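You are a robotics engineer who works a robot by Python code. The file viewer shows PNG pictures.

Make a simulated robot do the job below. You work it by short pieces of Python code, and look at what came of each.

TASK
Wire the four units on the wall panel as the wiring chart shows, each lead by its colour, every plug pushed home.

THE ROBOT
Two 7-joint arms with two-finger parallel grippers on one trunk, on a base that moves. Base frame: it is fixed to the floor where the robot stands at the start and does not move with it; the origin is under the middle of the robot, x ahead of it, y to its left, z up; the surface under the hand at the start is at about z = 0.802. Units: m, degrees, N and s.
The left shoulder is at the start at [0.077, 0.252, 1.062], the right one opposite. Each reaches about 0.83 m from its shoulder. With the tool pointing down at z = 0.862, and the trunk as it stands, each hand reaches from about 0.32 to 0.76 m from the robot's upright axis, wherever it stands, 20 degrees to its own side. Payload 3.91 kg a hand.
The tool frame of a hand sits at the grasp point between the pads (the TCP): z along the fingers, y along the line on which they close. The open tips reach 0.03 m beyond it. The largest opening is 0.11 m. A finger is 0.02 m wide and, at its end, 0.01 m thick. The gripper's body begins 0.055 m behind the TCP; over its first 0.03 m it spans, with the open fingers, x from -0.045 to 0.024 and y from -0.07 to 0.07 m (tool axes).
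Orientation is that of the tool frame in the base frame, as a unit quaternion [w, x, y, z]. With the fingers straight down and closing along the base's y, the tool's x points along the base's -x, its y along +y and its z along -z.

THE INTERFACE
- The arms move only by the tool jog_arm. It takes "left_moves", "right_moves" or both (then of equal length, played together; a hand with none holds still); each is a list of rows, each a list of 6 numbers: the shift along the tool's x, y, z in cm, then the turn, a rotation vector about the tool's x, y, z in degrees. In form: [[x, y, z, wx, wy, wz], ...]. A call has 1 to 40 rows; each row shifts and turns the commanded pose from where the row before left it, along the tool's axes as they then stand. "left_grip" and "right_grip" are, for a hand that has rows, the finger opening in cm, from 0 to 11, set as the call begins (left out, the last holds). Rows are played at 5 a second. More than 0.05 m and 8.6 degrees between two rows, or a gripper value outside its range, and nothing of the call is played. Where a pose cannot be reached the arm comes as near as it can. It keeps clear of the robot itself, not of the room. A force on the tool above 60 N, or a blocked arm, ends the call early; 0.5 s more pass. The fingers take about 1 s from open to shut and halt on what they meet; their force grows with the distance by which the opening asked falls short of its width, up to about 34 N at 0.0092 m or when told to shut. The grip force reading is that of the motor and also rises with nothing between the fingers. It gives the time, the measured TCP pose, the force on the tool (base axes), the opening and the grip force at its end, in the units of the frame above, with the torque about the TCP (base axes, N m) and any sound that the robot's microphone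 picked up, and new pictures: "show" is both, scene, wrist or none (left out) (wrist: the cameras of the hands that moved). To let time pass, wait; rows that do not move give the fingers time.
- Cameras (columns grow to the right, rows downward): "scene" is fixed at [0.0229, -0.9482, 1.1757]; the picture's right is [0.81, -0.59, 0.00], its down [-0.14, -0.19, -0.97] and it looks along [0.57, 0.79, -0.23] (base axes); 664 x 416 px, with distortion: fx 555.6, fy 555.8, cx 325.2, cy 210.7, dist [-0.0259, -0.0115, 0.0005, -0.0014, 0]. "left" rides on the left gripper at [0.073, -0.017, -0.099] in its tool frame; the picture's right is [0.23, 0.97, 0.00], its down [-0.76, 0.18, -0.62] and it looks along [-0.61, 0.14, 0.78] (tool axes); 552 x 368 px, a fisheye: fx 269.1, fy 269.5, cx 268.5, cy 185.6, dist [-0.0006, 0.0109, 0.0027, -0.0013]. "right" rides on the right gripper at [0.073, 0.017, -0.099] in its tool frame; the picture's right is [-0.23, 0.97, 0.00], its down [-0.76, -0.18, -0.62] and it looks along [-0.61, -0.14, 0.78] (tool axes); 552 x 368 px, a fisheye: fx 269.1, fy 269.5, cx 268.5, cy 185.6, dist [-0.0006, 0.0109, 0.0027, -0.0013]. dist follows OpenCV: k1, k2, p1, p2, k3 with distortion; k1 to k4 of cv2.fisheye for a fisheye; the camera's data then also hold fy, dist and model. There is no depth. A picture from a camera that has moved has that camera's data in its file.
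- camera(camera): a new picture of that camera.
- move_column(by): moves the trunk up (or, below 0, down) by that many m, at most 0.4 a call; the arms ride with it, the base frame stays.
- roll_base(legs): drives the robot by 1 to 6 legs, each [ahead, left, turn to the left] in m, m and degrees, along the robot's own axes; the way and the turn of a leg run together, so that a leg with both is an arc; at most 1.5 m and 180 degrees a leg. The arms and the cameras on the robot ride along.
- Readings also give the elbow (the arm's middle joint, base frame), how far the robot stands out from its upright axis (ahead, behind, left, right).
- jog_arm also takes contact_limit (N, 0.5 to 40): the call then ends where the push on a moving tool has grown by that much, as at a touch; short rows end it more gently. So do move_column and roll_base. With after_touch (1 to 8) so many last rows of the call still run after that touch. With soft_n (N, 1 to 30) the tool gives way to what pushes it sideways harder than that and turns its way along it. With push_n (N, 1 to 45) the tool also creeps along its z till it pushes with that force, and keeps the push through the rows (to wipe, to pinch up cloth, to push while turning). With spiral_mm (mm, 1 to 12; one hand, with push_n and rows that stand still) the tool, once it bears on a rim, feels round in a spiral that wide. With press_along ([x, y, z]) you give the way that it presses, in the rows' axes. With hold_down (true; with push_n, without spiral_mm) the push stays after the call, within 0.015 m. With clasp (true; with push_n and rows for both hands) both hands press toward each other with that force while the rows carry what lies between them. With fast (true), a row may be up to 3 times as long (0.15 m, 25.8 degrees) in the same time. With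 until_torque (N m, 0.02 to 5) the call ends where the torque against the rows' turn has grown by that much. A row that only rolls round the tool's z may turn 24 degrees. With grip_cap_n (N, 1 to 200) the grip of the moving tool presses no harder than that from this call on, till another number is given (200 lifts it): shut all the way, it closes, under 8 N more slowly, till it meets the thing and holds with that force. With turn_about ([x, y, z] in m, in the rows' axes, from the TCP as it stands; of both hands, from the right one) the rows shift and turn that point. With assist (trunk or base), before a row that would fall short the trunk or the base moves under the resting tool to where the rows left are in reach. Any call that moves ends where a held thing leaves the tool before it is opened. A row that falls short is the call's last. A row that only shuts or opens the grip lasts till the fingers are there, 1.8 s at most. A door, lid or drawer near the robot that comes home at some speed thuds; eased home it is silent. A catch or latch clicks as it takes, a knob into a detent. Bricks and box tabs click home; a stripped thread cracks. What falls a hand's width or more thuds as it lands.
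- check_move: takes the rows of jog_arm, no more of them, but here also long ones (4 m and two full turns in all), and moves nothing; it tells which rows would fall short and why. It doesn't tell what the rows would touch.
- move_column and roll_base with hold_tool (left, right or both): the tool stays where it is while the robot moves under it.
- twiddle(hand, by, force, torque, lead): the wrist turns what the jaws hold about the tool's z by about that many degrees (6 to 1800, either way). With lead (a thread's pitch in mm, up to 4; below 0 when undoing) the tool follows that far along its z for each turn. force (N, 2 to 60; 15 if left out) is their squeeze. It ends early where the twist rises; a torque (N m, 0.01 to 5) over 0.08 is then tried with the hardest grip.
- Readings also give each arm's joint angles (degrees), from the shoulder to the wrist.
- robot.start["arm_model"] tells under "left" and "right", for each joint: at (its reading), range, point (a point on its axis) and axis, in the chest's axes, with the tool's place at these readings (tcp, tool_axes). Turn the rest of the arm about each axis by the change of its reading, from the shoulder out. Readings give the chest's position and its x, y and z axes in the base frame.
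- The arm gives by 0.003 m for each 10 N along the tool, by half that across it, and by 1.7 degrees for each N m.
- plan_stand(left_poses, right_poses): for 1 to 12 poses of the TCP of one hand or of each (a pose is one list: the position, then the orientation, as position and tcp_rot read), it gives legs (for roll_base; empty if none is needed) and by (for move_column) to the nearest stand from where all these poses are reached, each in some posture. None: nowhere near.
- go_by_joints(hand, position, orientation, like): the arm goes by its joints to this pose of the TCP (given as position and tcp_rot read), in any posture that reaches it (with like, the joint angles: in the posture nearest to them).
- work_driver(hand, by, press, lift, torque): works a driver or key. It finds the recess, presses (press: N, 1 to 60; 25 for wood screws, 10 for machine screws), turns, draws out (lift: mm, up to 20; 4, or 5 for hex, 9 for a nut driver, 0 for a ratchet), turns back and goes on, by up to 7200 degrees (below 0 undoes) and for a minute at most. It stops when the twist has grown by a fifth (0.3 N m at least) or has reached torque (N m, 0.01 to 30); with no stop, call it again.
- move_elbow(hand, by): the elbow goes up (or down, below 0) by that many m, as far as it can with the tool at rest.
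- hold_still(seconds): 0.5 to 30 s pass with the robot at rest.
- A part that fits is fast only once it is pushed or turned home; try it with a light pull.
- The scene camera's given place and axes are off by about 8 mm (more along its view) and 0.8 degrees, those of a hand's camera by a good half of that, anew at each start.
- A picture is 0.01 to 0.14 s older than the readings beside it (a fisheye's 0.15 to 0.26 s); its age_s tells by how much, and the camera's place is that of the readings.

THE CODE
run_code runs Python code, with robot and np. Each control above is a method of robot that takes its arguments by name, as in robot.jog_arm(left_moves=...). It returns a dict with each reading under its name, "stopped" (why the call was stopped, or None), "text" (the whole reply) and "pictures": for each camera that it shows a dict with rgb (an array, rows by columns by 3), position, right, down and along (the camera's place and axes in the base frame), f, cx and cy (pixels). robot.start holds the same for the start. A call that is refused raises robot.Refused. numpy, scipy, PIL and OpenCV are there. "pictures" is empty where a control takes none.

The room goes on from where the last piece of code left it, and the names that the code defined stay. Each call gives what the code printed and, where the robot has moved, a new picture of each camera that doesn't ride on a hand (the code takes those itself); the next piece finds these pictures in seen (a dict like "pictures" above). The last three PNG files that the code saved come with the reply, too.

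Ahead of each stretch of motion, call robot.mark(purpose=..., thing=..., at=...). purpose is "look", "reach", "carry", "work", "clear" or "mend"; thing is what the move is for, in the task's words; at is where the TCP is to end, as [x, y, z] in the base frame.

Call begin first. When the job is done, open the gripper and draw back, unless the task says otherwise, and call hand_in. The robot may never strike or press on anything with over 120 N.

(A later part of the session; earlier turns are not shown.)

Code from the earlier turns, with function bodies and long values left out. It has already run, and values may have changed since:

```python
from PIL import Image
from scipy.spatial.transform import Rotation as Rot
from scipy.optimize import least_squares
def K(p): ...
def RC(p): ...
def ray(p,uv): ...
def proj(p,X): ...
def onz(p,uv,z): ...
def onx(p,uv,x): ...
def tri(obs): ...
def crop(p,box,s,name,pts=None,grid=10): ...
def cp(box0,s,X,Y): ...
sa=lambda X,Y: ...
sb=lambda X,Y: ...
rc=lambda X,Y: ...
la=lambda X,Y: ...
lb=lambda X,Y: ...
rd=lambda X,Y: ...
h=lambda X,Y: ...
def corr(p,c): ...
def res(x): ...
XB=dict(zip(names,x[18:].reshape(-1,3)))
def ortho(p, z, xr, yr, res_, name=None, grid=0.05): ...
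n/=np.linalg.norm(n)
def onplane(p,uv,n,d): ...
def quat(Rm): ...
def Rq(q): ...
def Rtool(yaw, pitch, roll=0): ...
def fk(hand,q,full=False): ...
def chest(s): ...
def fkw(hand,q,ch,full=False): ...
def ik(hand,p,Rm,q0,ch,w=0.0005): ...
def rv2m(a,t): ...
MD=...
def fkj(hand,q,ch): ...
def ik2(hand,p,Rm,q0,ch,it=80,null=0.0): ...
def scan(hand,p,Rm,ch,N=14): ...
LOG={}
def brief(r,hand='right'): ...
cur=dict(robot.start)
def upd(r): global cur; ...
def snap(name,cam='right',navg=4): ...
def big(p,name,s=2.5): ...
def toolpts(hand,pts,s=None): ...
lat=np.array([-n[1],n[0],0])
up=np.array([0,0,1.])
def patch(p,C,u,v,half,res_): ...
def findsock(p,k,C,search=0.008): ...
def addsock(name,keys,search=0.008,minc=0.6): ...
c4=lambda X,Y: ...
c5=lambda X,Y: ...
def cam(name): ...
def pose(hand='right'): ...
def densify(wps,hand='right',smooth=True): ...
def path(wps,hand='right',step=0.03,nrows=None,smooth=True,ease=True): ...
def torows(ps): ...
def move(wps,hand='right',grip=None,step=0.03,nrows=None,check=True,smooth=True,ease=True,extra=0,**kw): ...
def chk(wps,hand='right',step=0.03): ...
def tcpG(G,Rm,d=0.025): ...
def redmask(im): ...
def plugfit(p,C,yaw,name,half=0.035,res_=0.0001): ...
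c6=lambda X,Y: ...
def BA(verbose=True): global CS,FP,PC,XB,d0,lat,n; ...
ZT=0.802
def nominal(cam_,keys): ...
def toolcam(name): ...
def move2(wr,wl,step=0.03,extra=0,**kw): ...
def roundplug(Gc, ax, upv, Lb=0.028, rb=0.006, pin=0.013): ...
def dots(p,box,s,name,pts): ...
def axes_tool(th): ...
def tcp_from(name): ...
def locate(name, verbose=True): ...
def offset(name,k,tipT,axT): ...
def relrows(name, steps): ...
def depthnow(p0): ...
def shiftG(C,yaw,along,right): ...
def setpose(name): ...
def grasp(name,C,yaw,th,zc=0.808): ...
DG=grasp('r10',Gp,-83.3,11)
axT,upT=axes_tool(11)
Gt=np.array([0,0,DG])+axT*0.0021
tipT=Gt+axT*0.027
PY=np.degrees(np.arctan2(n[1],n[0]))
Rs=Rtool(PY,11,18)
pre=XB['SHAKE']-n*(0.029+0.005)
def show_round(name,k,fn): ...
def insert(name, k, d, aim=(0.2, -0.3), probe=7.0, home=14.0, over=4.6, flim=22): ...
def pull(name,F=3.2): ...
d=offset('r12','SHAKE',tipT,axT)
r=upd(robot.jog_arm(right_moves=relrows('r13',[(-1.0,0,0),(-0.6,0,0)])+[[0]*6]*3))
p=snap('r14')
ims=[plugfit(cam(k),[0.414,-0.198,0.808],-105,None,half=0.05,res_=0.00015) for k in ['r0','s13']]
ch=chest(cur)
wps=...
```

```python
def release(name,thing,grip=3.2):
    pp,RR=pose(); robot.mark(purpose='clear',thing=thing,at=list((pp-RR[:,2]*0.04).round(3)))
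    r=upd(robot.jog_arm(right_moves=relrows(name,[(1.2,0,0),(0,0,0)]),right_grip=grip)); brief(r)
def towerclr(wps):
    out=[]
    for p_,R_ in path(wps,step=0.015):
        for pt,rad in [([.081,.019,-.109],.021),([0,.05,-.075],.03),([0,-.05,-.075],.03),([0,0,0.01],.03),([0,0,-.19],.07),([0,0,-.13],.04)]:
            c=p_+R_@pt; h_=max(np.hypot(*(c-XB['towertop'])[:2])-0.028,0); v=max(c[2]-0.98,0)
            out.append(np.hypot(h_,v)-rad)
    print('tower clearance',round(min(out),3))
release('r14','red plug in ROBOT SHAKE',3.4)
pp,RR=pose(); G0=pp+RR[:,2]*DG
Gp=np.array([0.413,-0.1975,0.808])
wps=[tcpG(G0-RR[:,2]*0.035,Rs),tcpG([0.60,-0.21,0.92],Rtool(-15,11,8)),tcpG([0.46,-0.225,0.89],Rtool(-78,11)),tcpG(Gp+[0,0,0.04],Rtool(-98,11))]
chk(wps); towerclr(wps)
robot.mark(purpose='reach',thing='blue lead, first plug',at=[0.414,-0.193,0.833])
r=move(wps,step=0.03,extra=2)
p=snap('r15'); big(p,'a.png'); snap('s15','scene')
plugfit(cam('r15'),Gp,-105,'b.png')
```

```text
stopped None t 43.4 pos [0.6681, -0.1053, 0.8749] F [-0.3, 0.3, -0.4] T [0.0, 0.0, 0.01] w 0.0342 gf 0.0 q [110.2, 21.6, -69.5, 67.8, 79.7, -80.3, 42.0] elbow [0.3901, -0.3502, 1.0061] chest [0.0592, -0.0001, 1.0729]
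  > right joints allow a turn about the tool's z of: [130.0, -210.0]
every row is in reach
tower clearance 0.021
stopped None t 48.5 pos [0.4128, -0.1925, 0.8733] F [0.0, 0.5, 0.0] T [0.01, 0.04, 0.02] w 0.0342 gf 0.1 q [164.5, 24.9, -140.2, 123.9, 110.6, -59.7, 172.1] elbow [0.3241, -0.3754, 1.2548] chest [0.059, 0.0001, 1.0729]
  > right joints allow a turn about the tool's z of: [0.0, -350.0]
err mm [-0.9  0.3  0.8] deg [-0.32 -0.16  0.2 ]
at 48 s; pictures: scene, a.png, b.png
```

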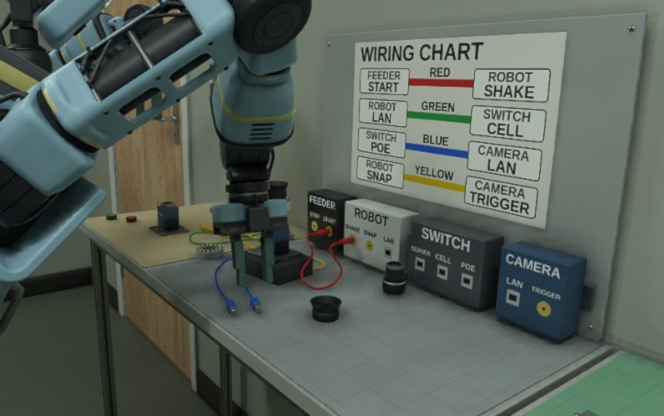

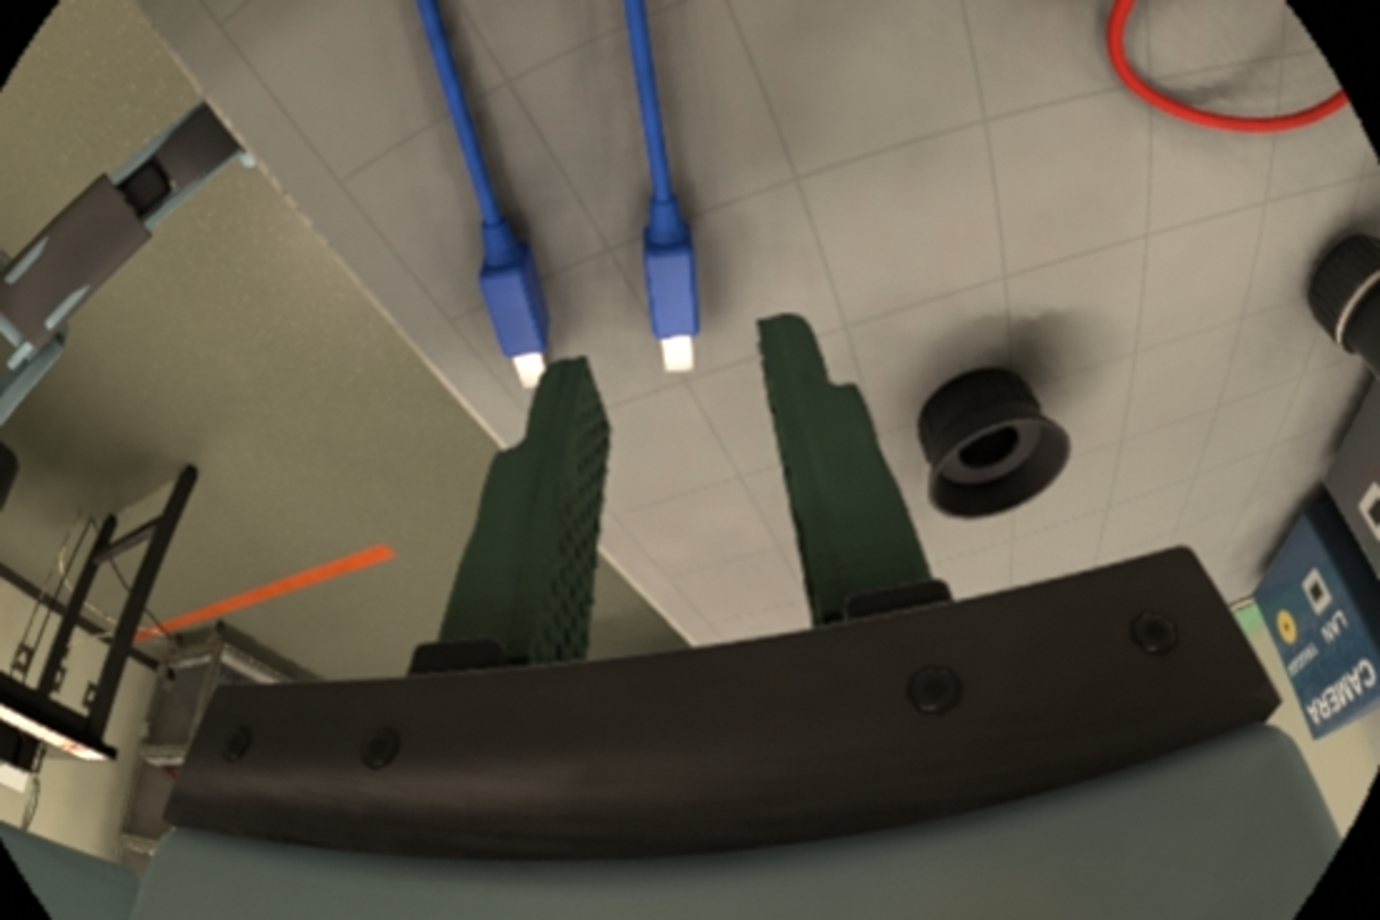

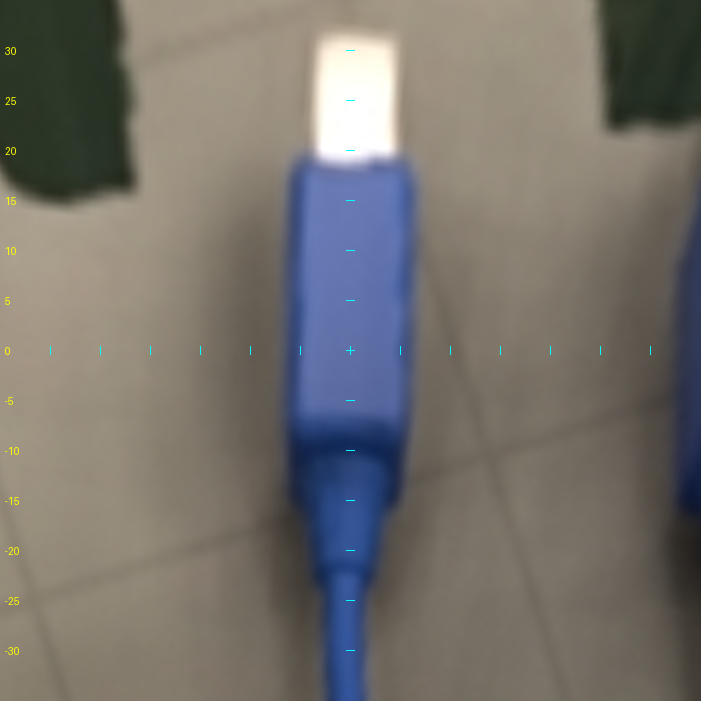

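```python
ims=[crop(LOG['s4'],(218,292,270,322),12,'t.png',grid=0).resize((624,360)),crop(LOG['r15'],(185,70,295,160),4,'t.png',grid=0)]
Image.fromarray(np.hstack([np.array(i) for i in ims])).save('a.png')
ims=[crop(LOG['r8'],(450,40,552,140),6,'t.png',grid=0),crop(LOG['l0'],(255,120,315,170),12,'t.png',grid=0)]
Image.fromarray(np.hstack([np.array(i) for i in ims])).save('b.png')
ims=[patch(cam('r10'),XB['CELL'],-lat,-up,0.015,0.00007),patch(cam('r13'),XB['RLAN'],-lat,-up,0.015,0.00007),patch(cam('r1'),XB['POE'],-lat,-up,0.015,0.00007)]
Image.fromarray((255*(np.hstack(ims)/255.)**0.55).astype(np.uint8)).save('c.png')
```

```text
at 48 s; pictures: t.png, b.png, c.png
```

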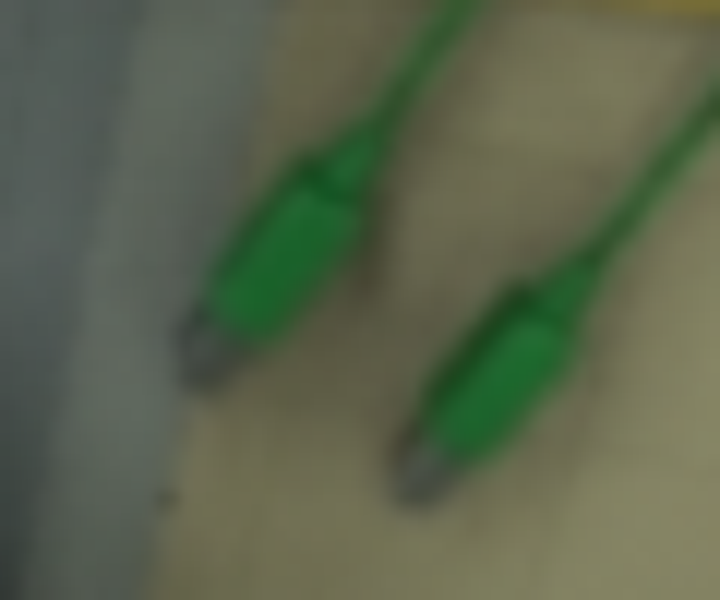

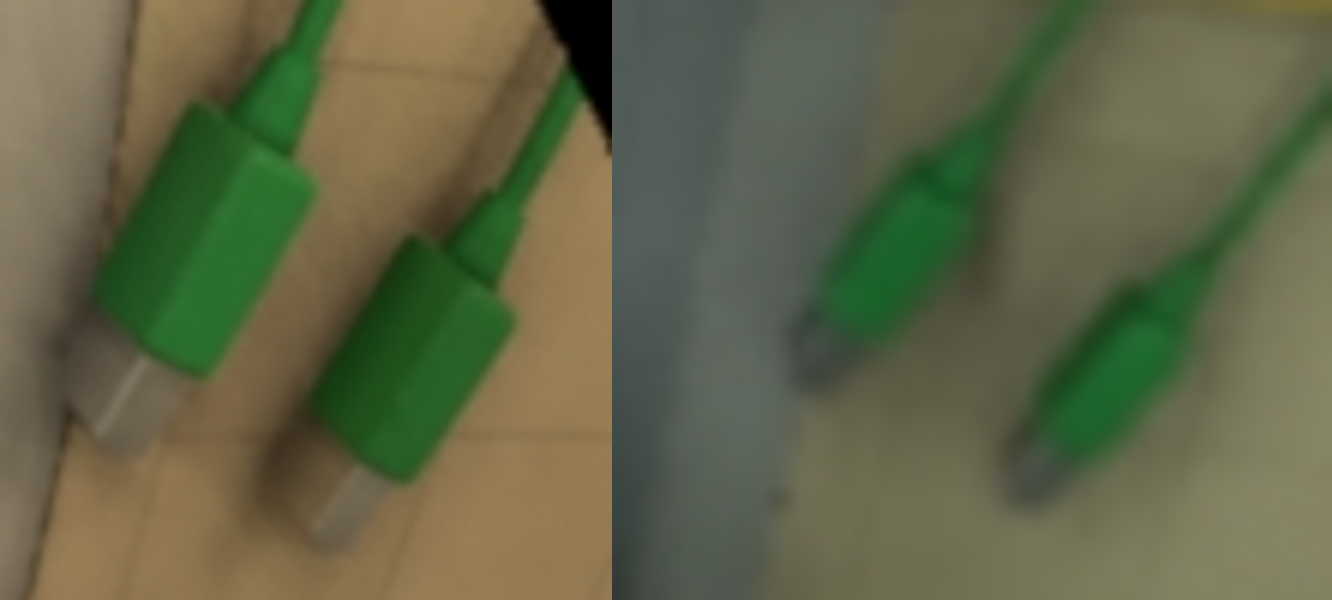

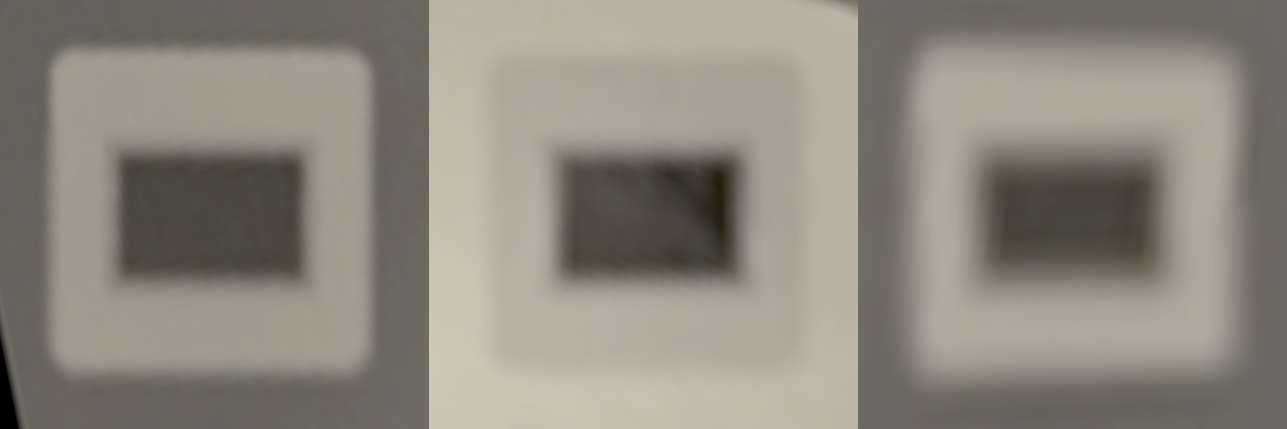

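```python
addsock('r15',['CLAN','TRIG'],0.008); locate('r15'); print(tcp_from('r15')[0],pose()[0])
plugfit(cam('r15'),Gp,-106,'a.png')
def edgepose(E,yaw,phi,prot=0.0095,th=0):
    # TCP pose that puts the plug's lower edge (on the side it leans to) at E
    Rm=Rtool(yaw,th,phi); return (np.array(E)-Rm@np.array([0,-np.sign(phi)*0.00575,0.03+prot]),Rm)
Gp=shiftG(Gp,-105,0.8,0.1)
for hd in [-106,-103,-100]:
    w1=[(np.array([Gp[0],Gp[1],0.8115+0.03]),Rtool(hd,0))]
    w2=[(w1[0][0]+[0,-0.02,0.035],Rtool(hd+5,0)),(np.array([0.43,-0.33,0.885]),Rtool(-55,0,25)),edgepose([0.47,-0.385,0.815],-30,50),edgepose([0.47,-0.385,0.803],-30,50)]
    chk(w1+w2)
q=np.array([110,50,-75,90,80,-80,40.]); q,ep,er,pts=ik2('right',*w2[-1],q,ch); print(q.round(0),ep,pts)
```

```text
r15 CLAN [526.  236.2] 0.95 [-2.  -2.4]
r15 TRIG [514.1 250.2] 0.92 [-2.4 -2.4]
r15 shift [-0.3 -0.3  0.6] [ 0.05 -0.14 -0.04] res [[-0.1, -0.1], [-0.1, -0.0]]
[ 0.4133 -0.1921  0.8732] [ 0.4128 -0.1925  0.8733]
right hand would fall short: row 2 (row 2: joint 3, 7 at its end (1 is at the shoulder); short by 0.008 m and 3.0 degrees; another posture of the arm reaches the last pose; with assist the robot looks for a place from which the rows are in reach)
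every row is in reach
every row is in reach
[ 82.  92. -70. 107. 136. -43.  16.] 0.012028951184874527 [[ 0.0763 -0.1822  1.0623]
 [ 0.0763 -0.2522  1.0623]
 [ 0.0742 -0.352   1.064 ]
 [ 0.0976 -0.5856  1.058 ]
 [ 0.1943 -0.5888  1.0235]
 [ 0.3839 -0.534   0.955 ]
 [ 0.405  -0.4975  0.9196]]
at 48 s; pictures: scene, a.png
```

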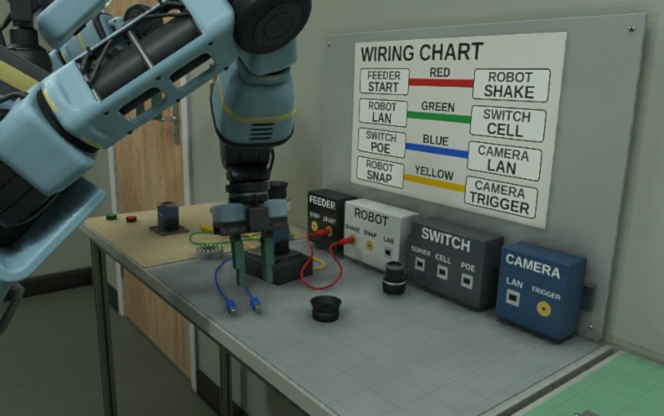

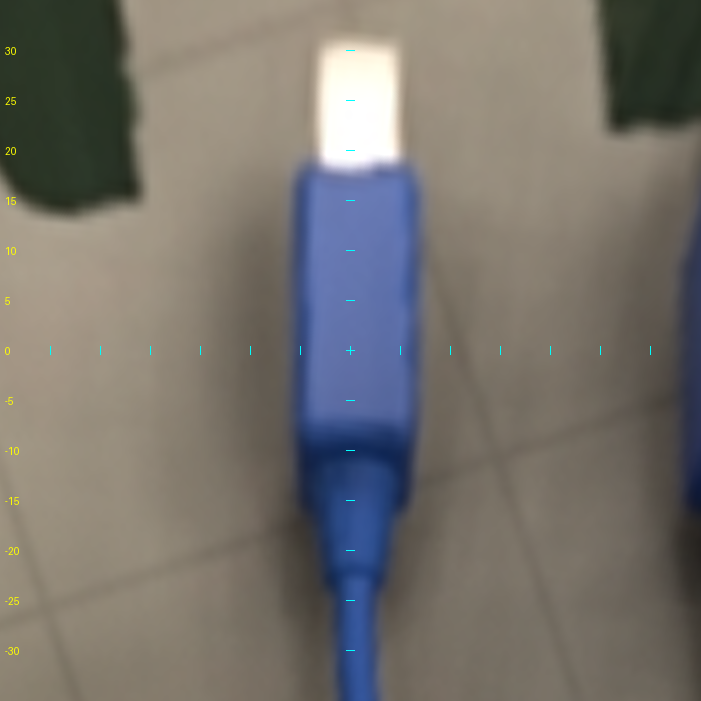

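```python
for E,yw in [([0.52,-0.39,0.803],-20),([0.53,-0.40,0.803],-10),([0.50,-0.385,0.803],-10),([0.55,-0.40,0.803],-15)]:
    q,ep,er,pts=ik2('right',*edgepose(E,yw,50),[110,60,-80,90,110,-60,20.],ch); print(E,yw,q.round(0),round(ep),pts[3].round(3),pts[5].round(3))
Gp=shiftG([0.413,-0.1975,0.808],-106,0.3,0.8)
setpose('r15')
r=move([(np.array([Gp[0],Gp[1],0.8115+0.03]),Rtool(-101,0))],step=0.016,grip=3.0)
r=upd(robot.jog_arm(right_moves=[[0]*6]*3,right_grip=0)); brief(r)
p=snap('r16'); snap('s16','scene')
def boxplug(C,ax,wd,ht,W=0.0115,H=0.015,w=0.008,h_=0.0117):
    out=[]
    for a0,a1,ww,hh in [(-0.013,0.013,W,H),(0.013,0.025,w,h_)]:
        for sy in(-1,1):
            for sz in(-1,1):
                for a in np.linspace(a0,a1,8): out.append(C+ax*a+wd*sy*ww/2+ht*sz*hh/2)
        for a in (a0,a1):
            for t in np.linspace(-1,1,7):
                for sz in(-1,1): out.append(C+ax*a+wd*t*ww/2+ht*sz*hh/2)
    return np.array(out)
tc=toolcam('r16'); axT,upT=axes_tool(0)
a=dots(tc,(225,95,325,215),7,'t.png',proj(tc,boxplug(np.array([0,0,0.032]),axT,np.array([0,1,0]),upT)))
b=crop(LOG['s16'],(215,270,285,330),12,'t.png',grid=0).resize((980,840))
Image.fromarray(np.hstack([np.array(a),np.array(b)])).save('a.png')
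```

```text
[0.52, -0.39, 0.803] -20 [ 96.  79. -77.  89. 136. -59.   9.] 0 [ 0.162 -0.573  1.027] [ 0.461 -0.552  0.955]
[0.53, -0.4, 0.803] -10 [ 98.  72. -77.  76. 136. -72.   0.] 0 [ 0.198 -0.56   1.016] [ 0.5   -0.569  0.955]
[0.5, -0.385, 0.803] -10 [ 97.  78. -77.  86. 137. -68.   2.] 0 [ 0.17  -0.571  1.025] [ 0.47  -0.554  0.955]
[0.55, -0.4, 0.803] -15 [ 98.  71. -76.  76. 136. -69.   4.] 0 [ 0.203 -0.558  1.014] [ 0.505 -0.566  0.955]
stopped None t 50.1 pos [0.4133, -0.1977, 0.8414] F [-0.4, -0.8, 0.6] T [0.0, 0.01, 0.01] w 0.0301 gf 0.0 q [164.1, 29.5, -146.8, 126.5, 106.5, -45.6, 172.6] elbow [0.3153, -0.401, 1.2433] chest [0.0613, 0.0005, 1.0709]
  > right joints allow a turn about the tool's z of: [0.0, -350.0]
err mm [ 1.2 -0.1 -0.1] deg [-0.23  0.1  -0.03]
stopped None t 51.2 pos [0.4133, -0.1977, 0.8414] F [-0.2, -0.1, -1.0] T [-0.01, 0.0, 0.03] w 0.0109 gf 34.1 q [164.0, 29.5, -146.8, 126.5, 106.5, -45.6, 172.6] elbow [0.3153, -0.401, 1.2433] chest [0.0613, 0.0004, 1.0709]
  > right joints allow a turn about the tool's z of: [0.0, -350.0]
at 51 s; pictures: scene, t.png, a.png
```

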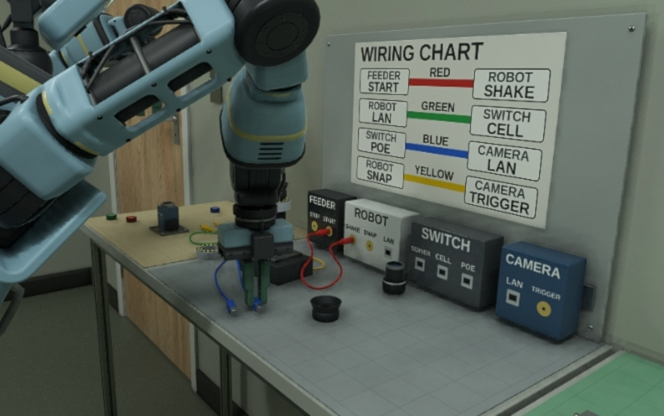

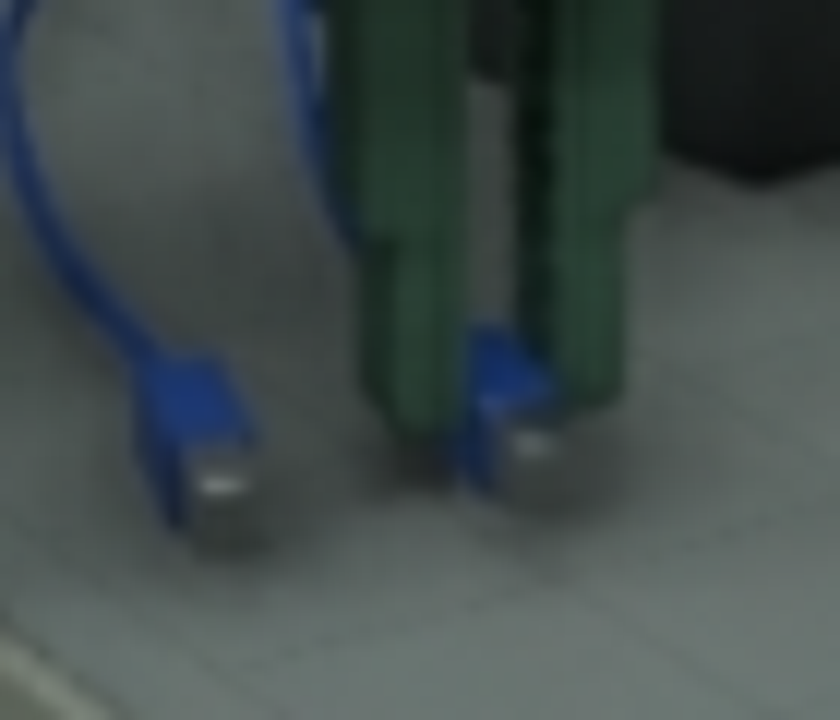

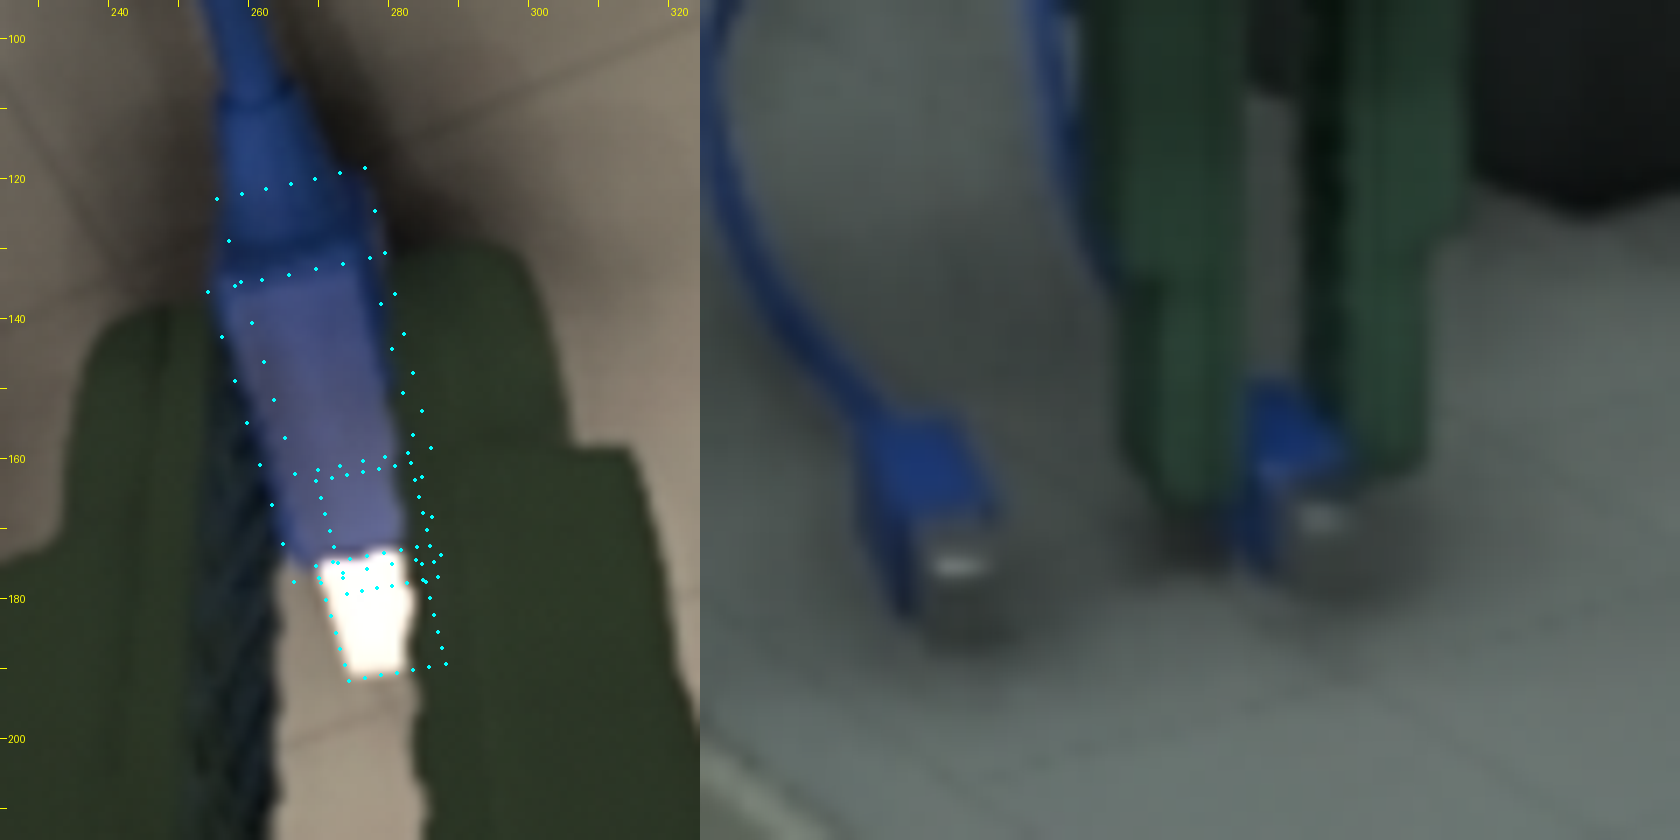

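```python
E=np.array([0.52,-0.395,0.802]); YW=-20; PH=50
pp,RR=pose()
wps=[(pp+[0.0,-0.015,0.04],Rtool(-97,0)),(np.array([0.44,-0.31,0.90]),Rtool(-58,0,20)),edgepose(E+[-0.01,0.005,0.035],YW-3,PH-3),edgepose(E+[0,0,0.006],YW,PH)]
chk(wps)
robot.mark(purpose='carry',thing='blue plug, laid over onto its flat side',at=list(edgepose(E,YW,PH)[0].round(3)))
r=move(wps,step=0.028,extra=1)
p=snap('r17'); big(p,'a.png'); snap('s17','scene')
pp,RR=pose(); print('edge',pp+RR@[0,-0.006,0.0395],'finger corner',pp+RR@[0,-0.016,0.03],'body',pp+RR@[0,-0.062,-0.055])
crop(LOG['s17'],(300,250,440,370),7,'b.png')
```

```text
every row is in reach
stopped None t 55.4 pos [0.5103, -0.421, 0.8365] F [-0.8, 0.9, 1.1] T [0.03, -0.01, -0.03] w 0.0109 gf 33.5 q [127.1, 79.2, -113.9, 88.7, 145.5, -55.3, 3.1] elbow [0.1668, -0.5738, 1.056] chest [0.0599, -0.0001, 1.0737]
  > right joints allow a turn about the tool's z of: [170.0, -180.0]
err mm [-0.6 -1.  -1.3] deg [ 0.07 -0.21 -0.29]
edge [ 0.5196 -0.3962  0.8066] finger corner [ 0.5148 -0.4091  0.805 ] body [ 0.4819 -0.4979  0.8242]
at 55 s; pictures: scene, a.png, b.png
```

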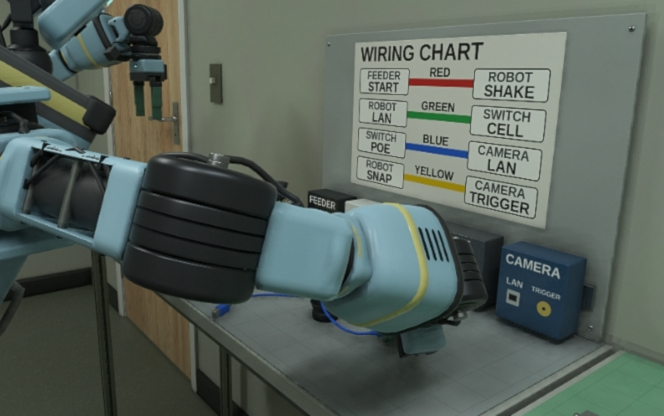

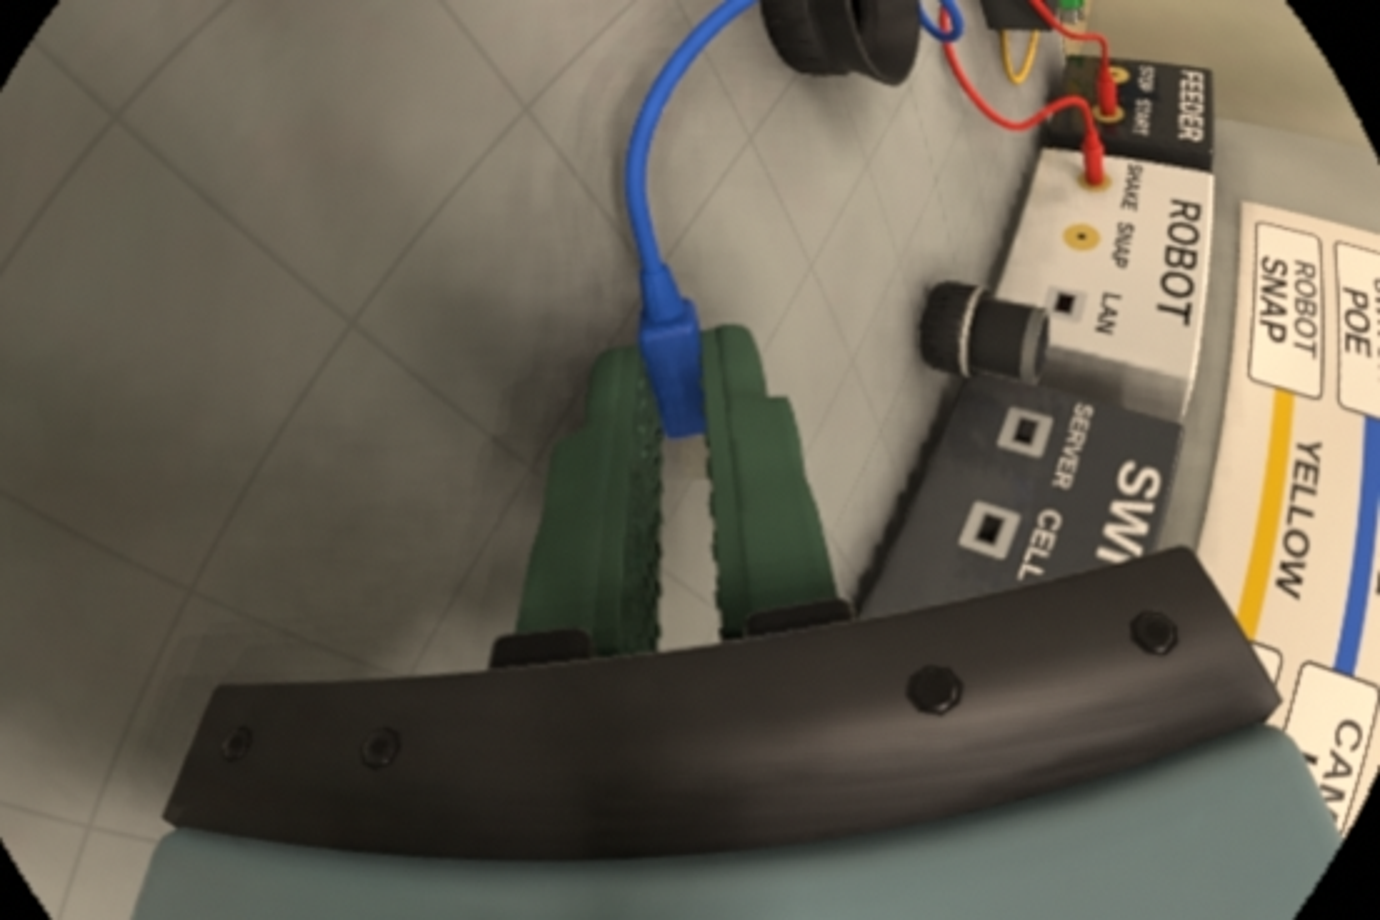

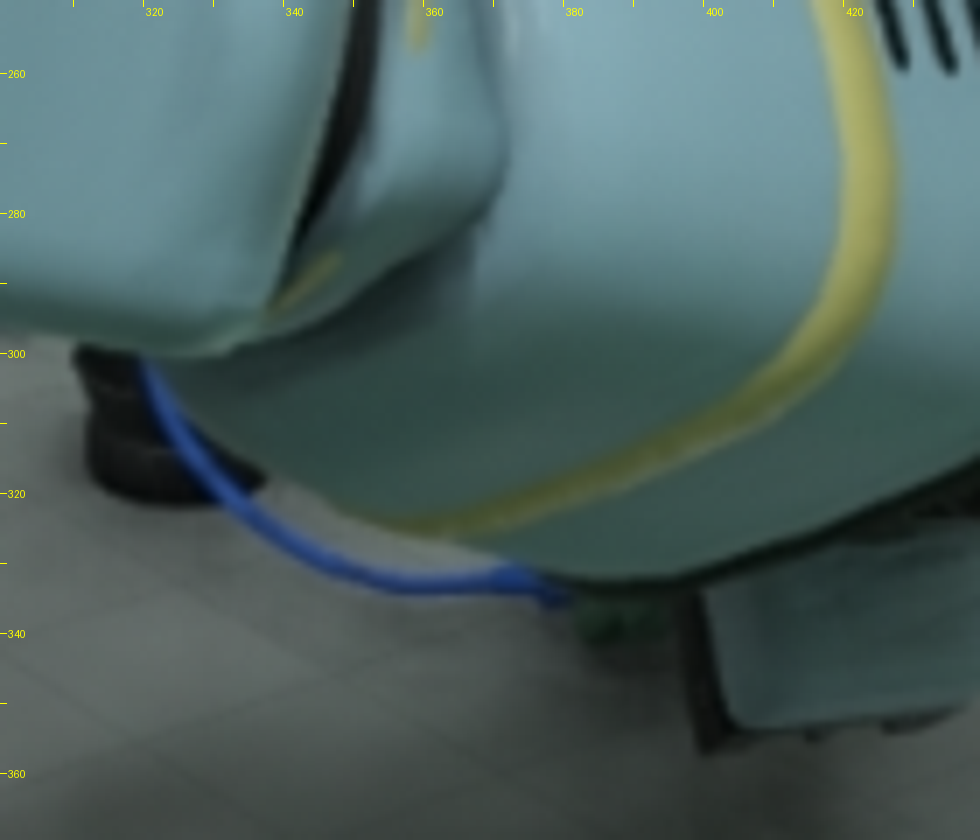

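```python
def laydown(E,YW,PH,hover_yaw=None,th=11):
    pp,RR=pose()
    dn=[float(v) for v in np.r_[RR.T@[0,0,-0.11],0,0,0]]
    r=upd(robot.jog_arm(right_moves=[dn]*7+[[-v*0.9 for v in dn]],contact_limit=2.5,after_touch=1)); brief(r)
    pp,RR=pose(); s=-np.sign(PH); print('edge',pp+RR@[0,s*0.006,0.0395],'finger corner',pp+RR@[0,s*0.016,0.03])
    if not r['stopped']: print('no touch'); return
    r=upd(robot.jog_arm(right_moves=[[0,-s*0.1,0,0,0,0],[0,0,-0.15,0,0,0],[0,0,-0.35,0,0,0],[0,0,-0.6,0,0,0]],right_grip=1.55)); brief(r)
    return r
r=laydown(E,YW,PH)
if r:
    pp,RR=pose(); C=shiftG([E[0],E[1],0.808],YW,0,7.5)
    wps=[(pp-RR[:,2]*0.012+[0,0,0.006],Rtool(YW,2,PH-4)),tcpG(C+[0,0,0.04],Rtool(YW,11))]
    robot.mark(purpose='reach',thing='blue plug, now flat',at=list(tcpG(C,Rtool(YW,11))[0].round(3)))
    r=move(wps,step=0.03,grip=3.6,extra=2)
    p=snap('r18'); big(p,'a.png'); snap('s18','scene'); plugfit(cam('r18'),C,YW,'b.png')
```

```text
stopped None t 57.1 pos [0.5103, -0.4195, 0.8334] F [-0.8, 0.0, 0.1] T [-0.02, 0.0, -0.02] w 0.0109 gf 34.2 q [126.8, 79.0, -113.8, 88.7, 145.5, -55.2, 3.1] elbow [0.1685, -0.5742, 1.057] chest [0.06, -0.0001, 1.0737]
  > right joints allow a turn about the tool's z of: [180.0, -180.0]
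  > a touch in row 4; it went on from row 8
edge [ 0.5196 -0.3948  0.8034] finger corner [ 0.5149 -0.4077  0.8018]
no touch
at 57 s; pictures: scene
```

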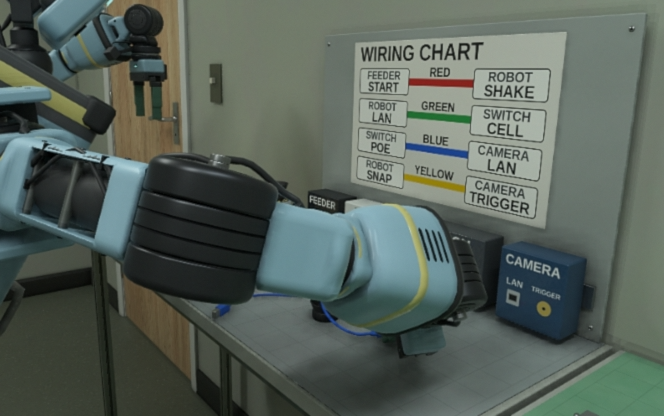

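```python
def touched(r): return bool(r['stopped']) or 'a touch in row' in r['text']
def letfall(E,YW,PH,hv=None):
    s=-np.sign(PH)
    r=upd(robot.jog_arm(right_moves=[[0,-s*0.08,0,0,0,0],[0,0,-0.1,0,0,0],[0,0,-0.35,0,0,0],[0,0,-0.6,0,0,0]],right_grip=1.55)); brief(r)
    pp,RR=pose(); C=shiftG([E[0],E[1],0.808],YW,0,-s*7.5); hv=YW if hv is None else hv
    wps=[(pp-RR[:,2]*0.012+[0,0,0.006],Rtool(YW,2,PH+s*4)),tcpG(C+[0,0,0.04],Rtool(hv,11))]
    robot.mark(purpose='reach',thing='LAN plug, now flat',at=list(tcpG(C,Rtool(hv,11))[0].round(3)))
    r=move(wps,step=0.03,grip=3.6,extra=2); return C
C=letfall(E,YW,PH)
p=snap('r18'); big(p,'a.png'); snap('s18','scene'); plugfit(cam('r18'),C,YW,'b.png')
```

```text
stopped None t 58.6 pos [0.5065, -0.4282, 0.841] F [0.1, 0.5, 0.4] T [0.02, -0.01, -0.03] w 0.0158 gf 0.0 q [127.2, 80.3, -113.0, 88.6, 145.5, -56.7, 3.0] elbow [0.1565, -0.571, 1.0572] chest [0.0599, -0.0001, 1.0737]
  > right joints allow a turn about the tool's z of: [170.0, -180.0]
stopped None t 61.1 pos [0.5134, -0.399, 0.874] F [0.1, -0.2, 0.0] T [0.0, 0.0, 0.02] w 0.0357 gf 0.0 q [142.4, 68.1, -115.1, 108.2, 85.6, -76.2, 59.5] elbow [0.2207, -0.5499, 1.1012] chest [0.0602, 0.0002, 1.0745]
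  > right joints allow a turn about the tool's z of: [110.0, -230.0]
err mm [0.4 1.4 1.5] deg [-0.04  0.18  0.33]
at 61 s; pictures: scene, a.png, b.png
```

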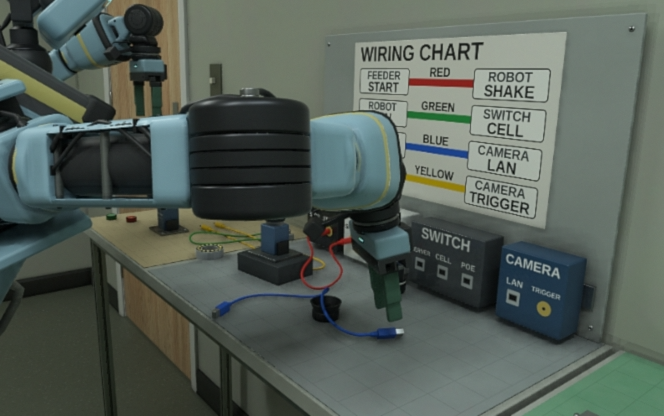

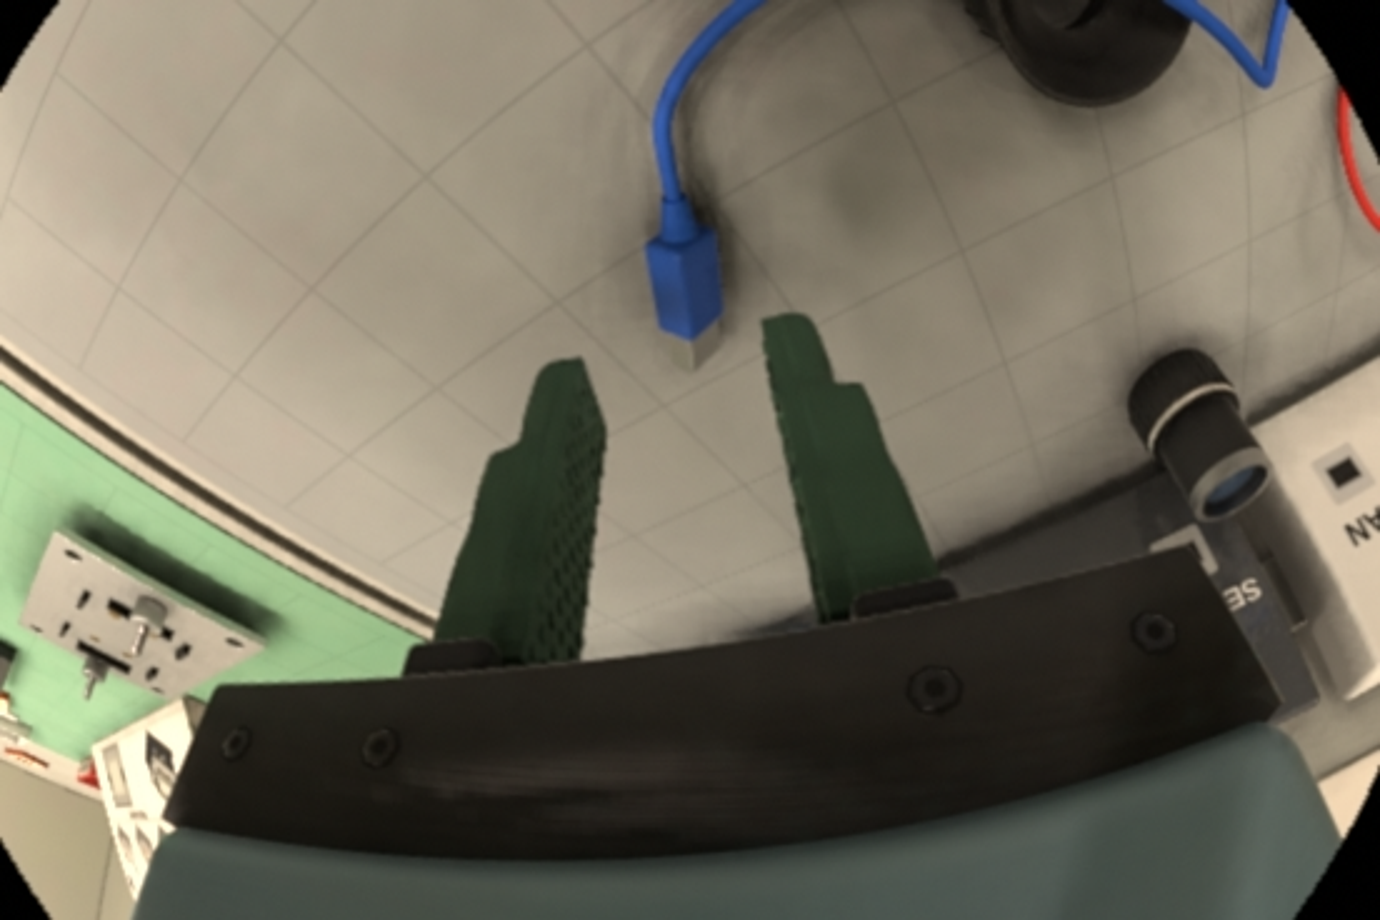

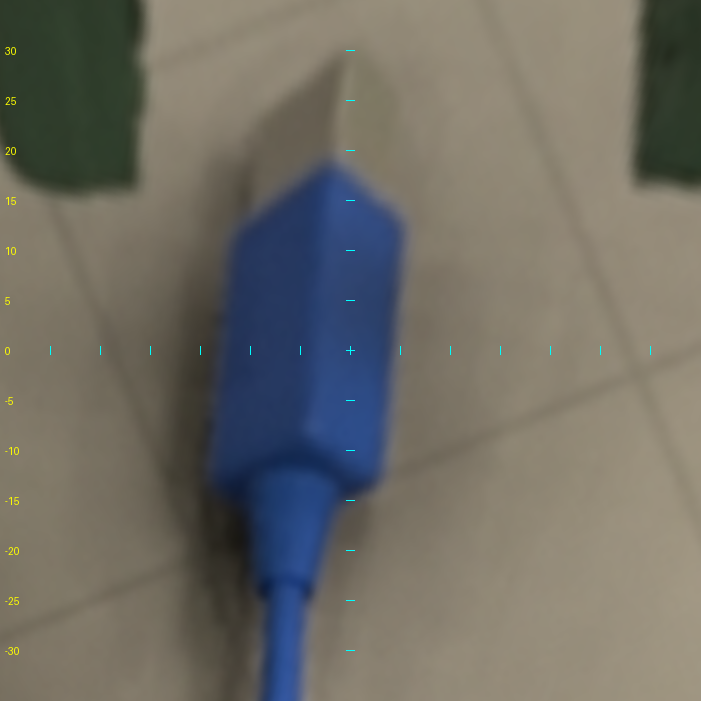

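```python
addsock('r18',['RLAN'],0.008); locate('r18'); print(tcp_from('r18')[0],pose()[0])
def plugaxes(yaw,roll,pitch=0):
    Rm=Rot.from_euler('ZYX',[yaw,-pitch,roll],degrees=True).as_matrix(); return Rm[:,0],Rm[:,1],Rm[:,2]
a=crop(LOG['r18'],(245,70,305,155),10,'a.png')
b=crop(LOG['s18'],(365,318,415,346),20,'b.png',grid=5)
```

```text
r18 RLAN [536.1 188.6] 0.88 [-0.6  3.6]
r18 shift [ 0.4  2.  -0.7] [-0.07  0.1   0.12] res [[0.2, 0.2]]
[ 0.5128 -0.3987  0.8754] [ 0.5134 -0.399   0.874 ]
at 61 s; pictures: a.png, b.png
```

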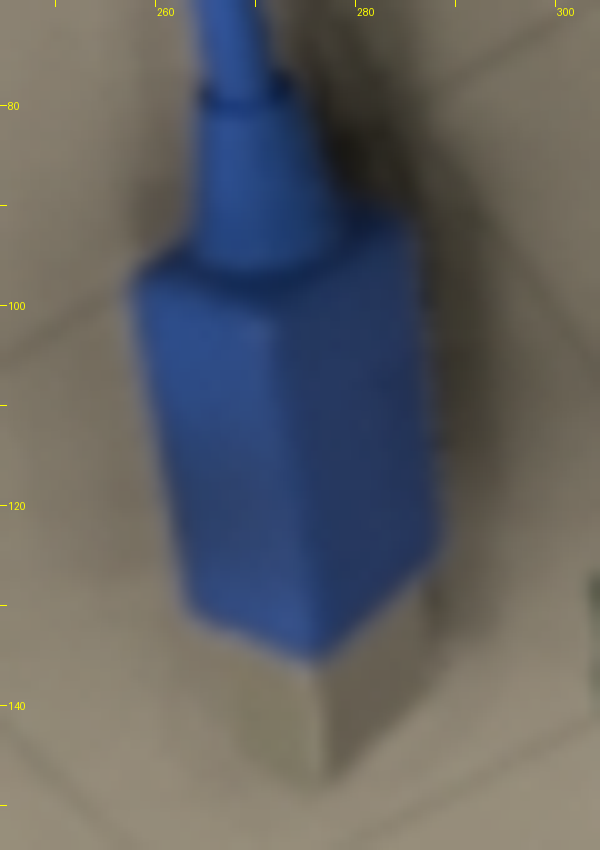

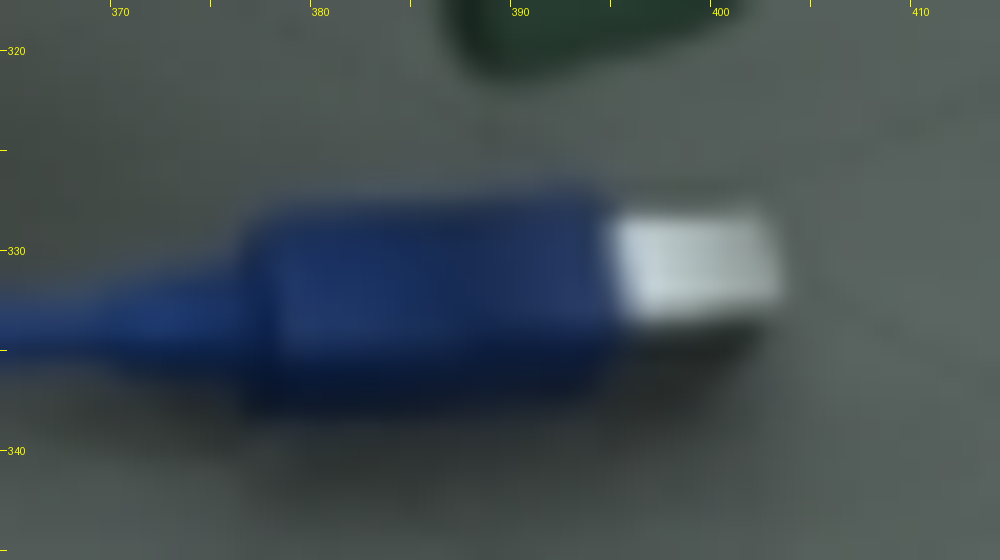

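```python
ca=lambda X,Y:cp((245,70),10,X,Y); cb=lambda X,Y:cp((365,318),20,X,Y)
# corners in the plug's own frame (standing: y narrow, z tall); roll + = top leans right
co=[('r18',(-1,1,1),ca(272,322)),('r18',(1,1,1),ca(318,668)),('r18',(-1,-1,1),ca(128,285)),('r18',(1,-1,1),ca(188,612)),('r18',(-1,1,-1),ca(415,222)),('r18',(1,1,-1),ca(445,555)),
    ('s18',(-1,1,1),cb(262,205)),('s18',(1,1,1),cb(590,180)),('s18',(-1,-1,1),cb(282,358)),('s18',(1,-1,1),cb(625,335))]
def f(x):
    ax,wd,ht=plugaxes(x[3],x[4],x[5]); r=[]
    for nm,s,uv in co: r+=list(proj(cam(nm),x[:3]+ax*s[0]*x[6]/2+wd*s[1]*x[7]/2+ht*s[2]*x[8]/2)[0]-uv)
    return np.array(r)
s=least_squares(f,[*C,-24,40,0,0.026,0.012,0.015],x_scale=[.001]*3+[1]*3+[.001]*3); print(s.x,s.fun.round(1))
print(np.sqrt(np.diag(np.linalg.inv(s.jac.T@s.jac)))*0.4)
ax,wd,ht=plugaxes(*s.x[3:6]); print('lowest edge z',(s.x[:3]-wd*s.x[7]/2-ht*s.x[8]/2)[2])
```

```text
[  0.5188  -0.3971   0.8118 -25.3604  41.2272   0.4348   0.0251   0.0109
   0.0137] [ 0.1  0.6  0.2  0.1  0.  -0.1 -0.1  0.4 -0.1  0.   0.2  0.1 -0.7  0.7
 -0.3  0.7 -0.4  0.2 -0.6  0. ]
[0.0002 0.0001 0.0003 0.4467 1.035  1.0101 0.0003 0.0002 0.0003]
lowest edge z 0.8030881716099497
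at 61 s; pictures: none, as the robot has not moved
```

```python
Cb=s.x[:3].copy(); yb=-25.4
setpose('r18'); Rg=Rtool(yb,11)
def tipat(C,yaw,sr,hh,th=11):
    Rm=Rtool(yaw,th); c=shiftG([C[0],C[1],ZT+hh/1000+0.01*np.sin(np.radians(th))],yaw,1.5,sr); return (c-Rm[:,2]*0.03,Rm)
robot.mark(purpose='mend',thing='blue plug, tip it flat',at=list(tipat(Cb,yb,7.5,16)[0].round(3)))
ps=path([tipat(Cb,yb,5,14)],nrows=4)+[tipat(Cb,yb,sr,13.2) for sr in (9,14,19,23)]+[tipat(Cb,yb,22,14.5),tipat(Cb,yb,14,17),tipat(Cb,yb,7.5,17)]
r=upd(robot.jog_arm(right_moves=torows(ps)+[[0]*6]*2)); brief(r)
C=shiftG([Cb[0],Cb[1],0.808],yb,0,7.3)
p=snap('r19'); big(p,'a.png'); snap('s19','scene'); plugfit(cam('r19'),C,yb,'b.png'); crop(LOG['s19'],(365,312,415,350),16,'c.png',grid=5)
```

```text
stopped None t 63.8 pos [0.5124, -0.4023, 0.8488] F [0.5, 0.3, 0.0] T [0.02, 0.01, 0.0] w 0.0357 gf 0.2 q [139.8, 67.6, -116.7, 107.7, 83.1, -73.7, 66.0] elbow [0.2255, -0.5482, 1.0989] chest [0.0586, -0.0001, 1.0748]
  > right joints allow a turn about the tool's z of: [100.0, -230.0]
at 64 s; pictures: scene, a.png, b.png, c.png
```

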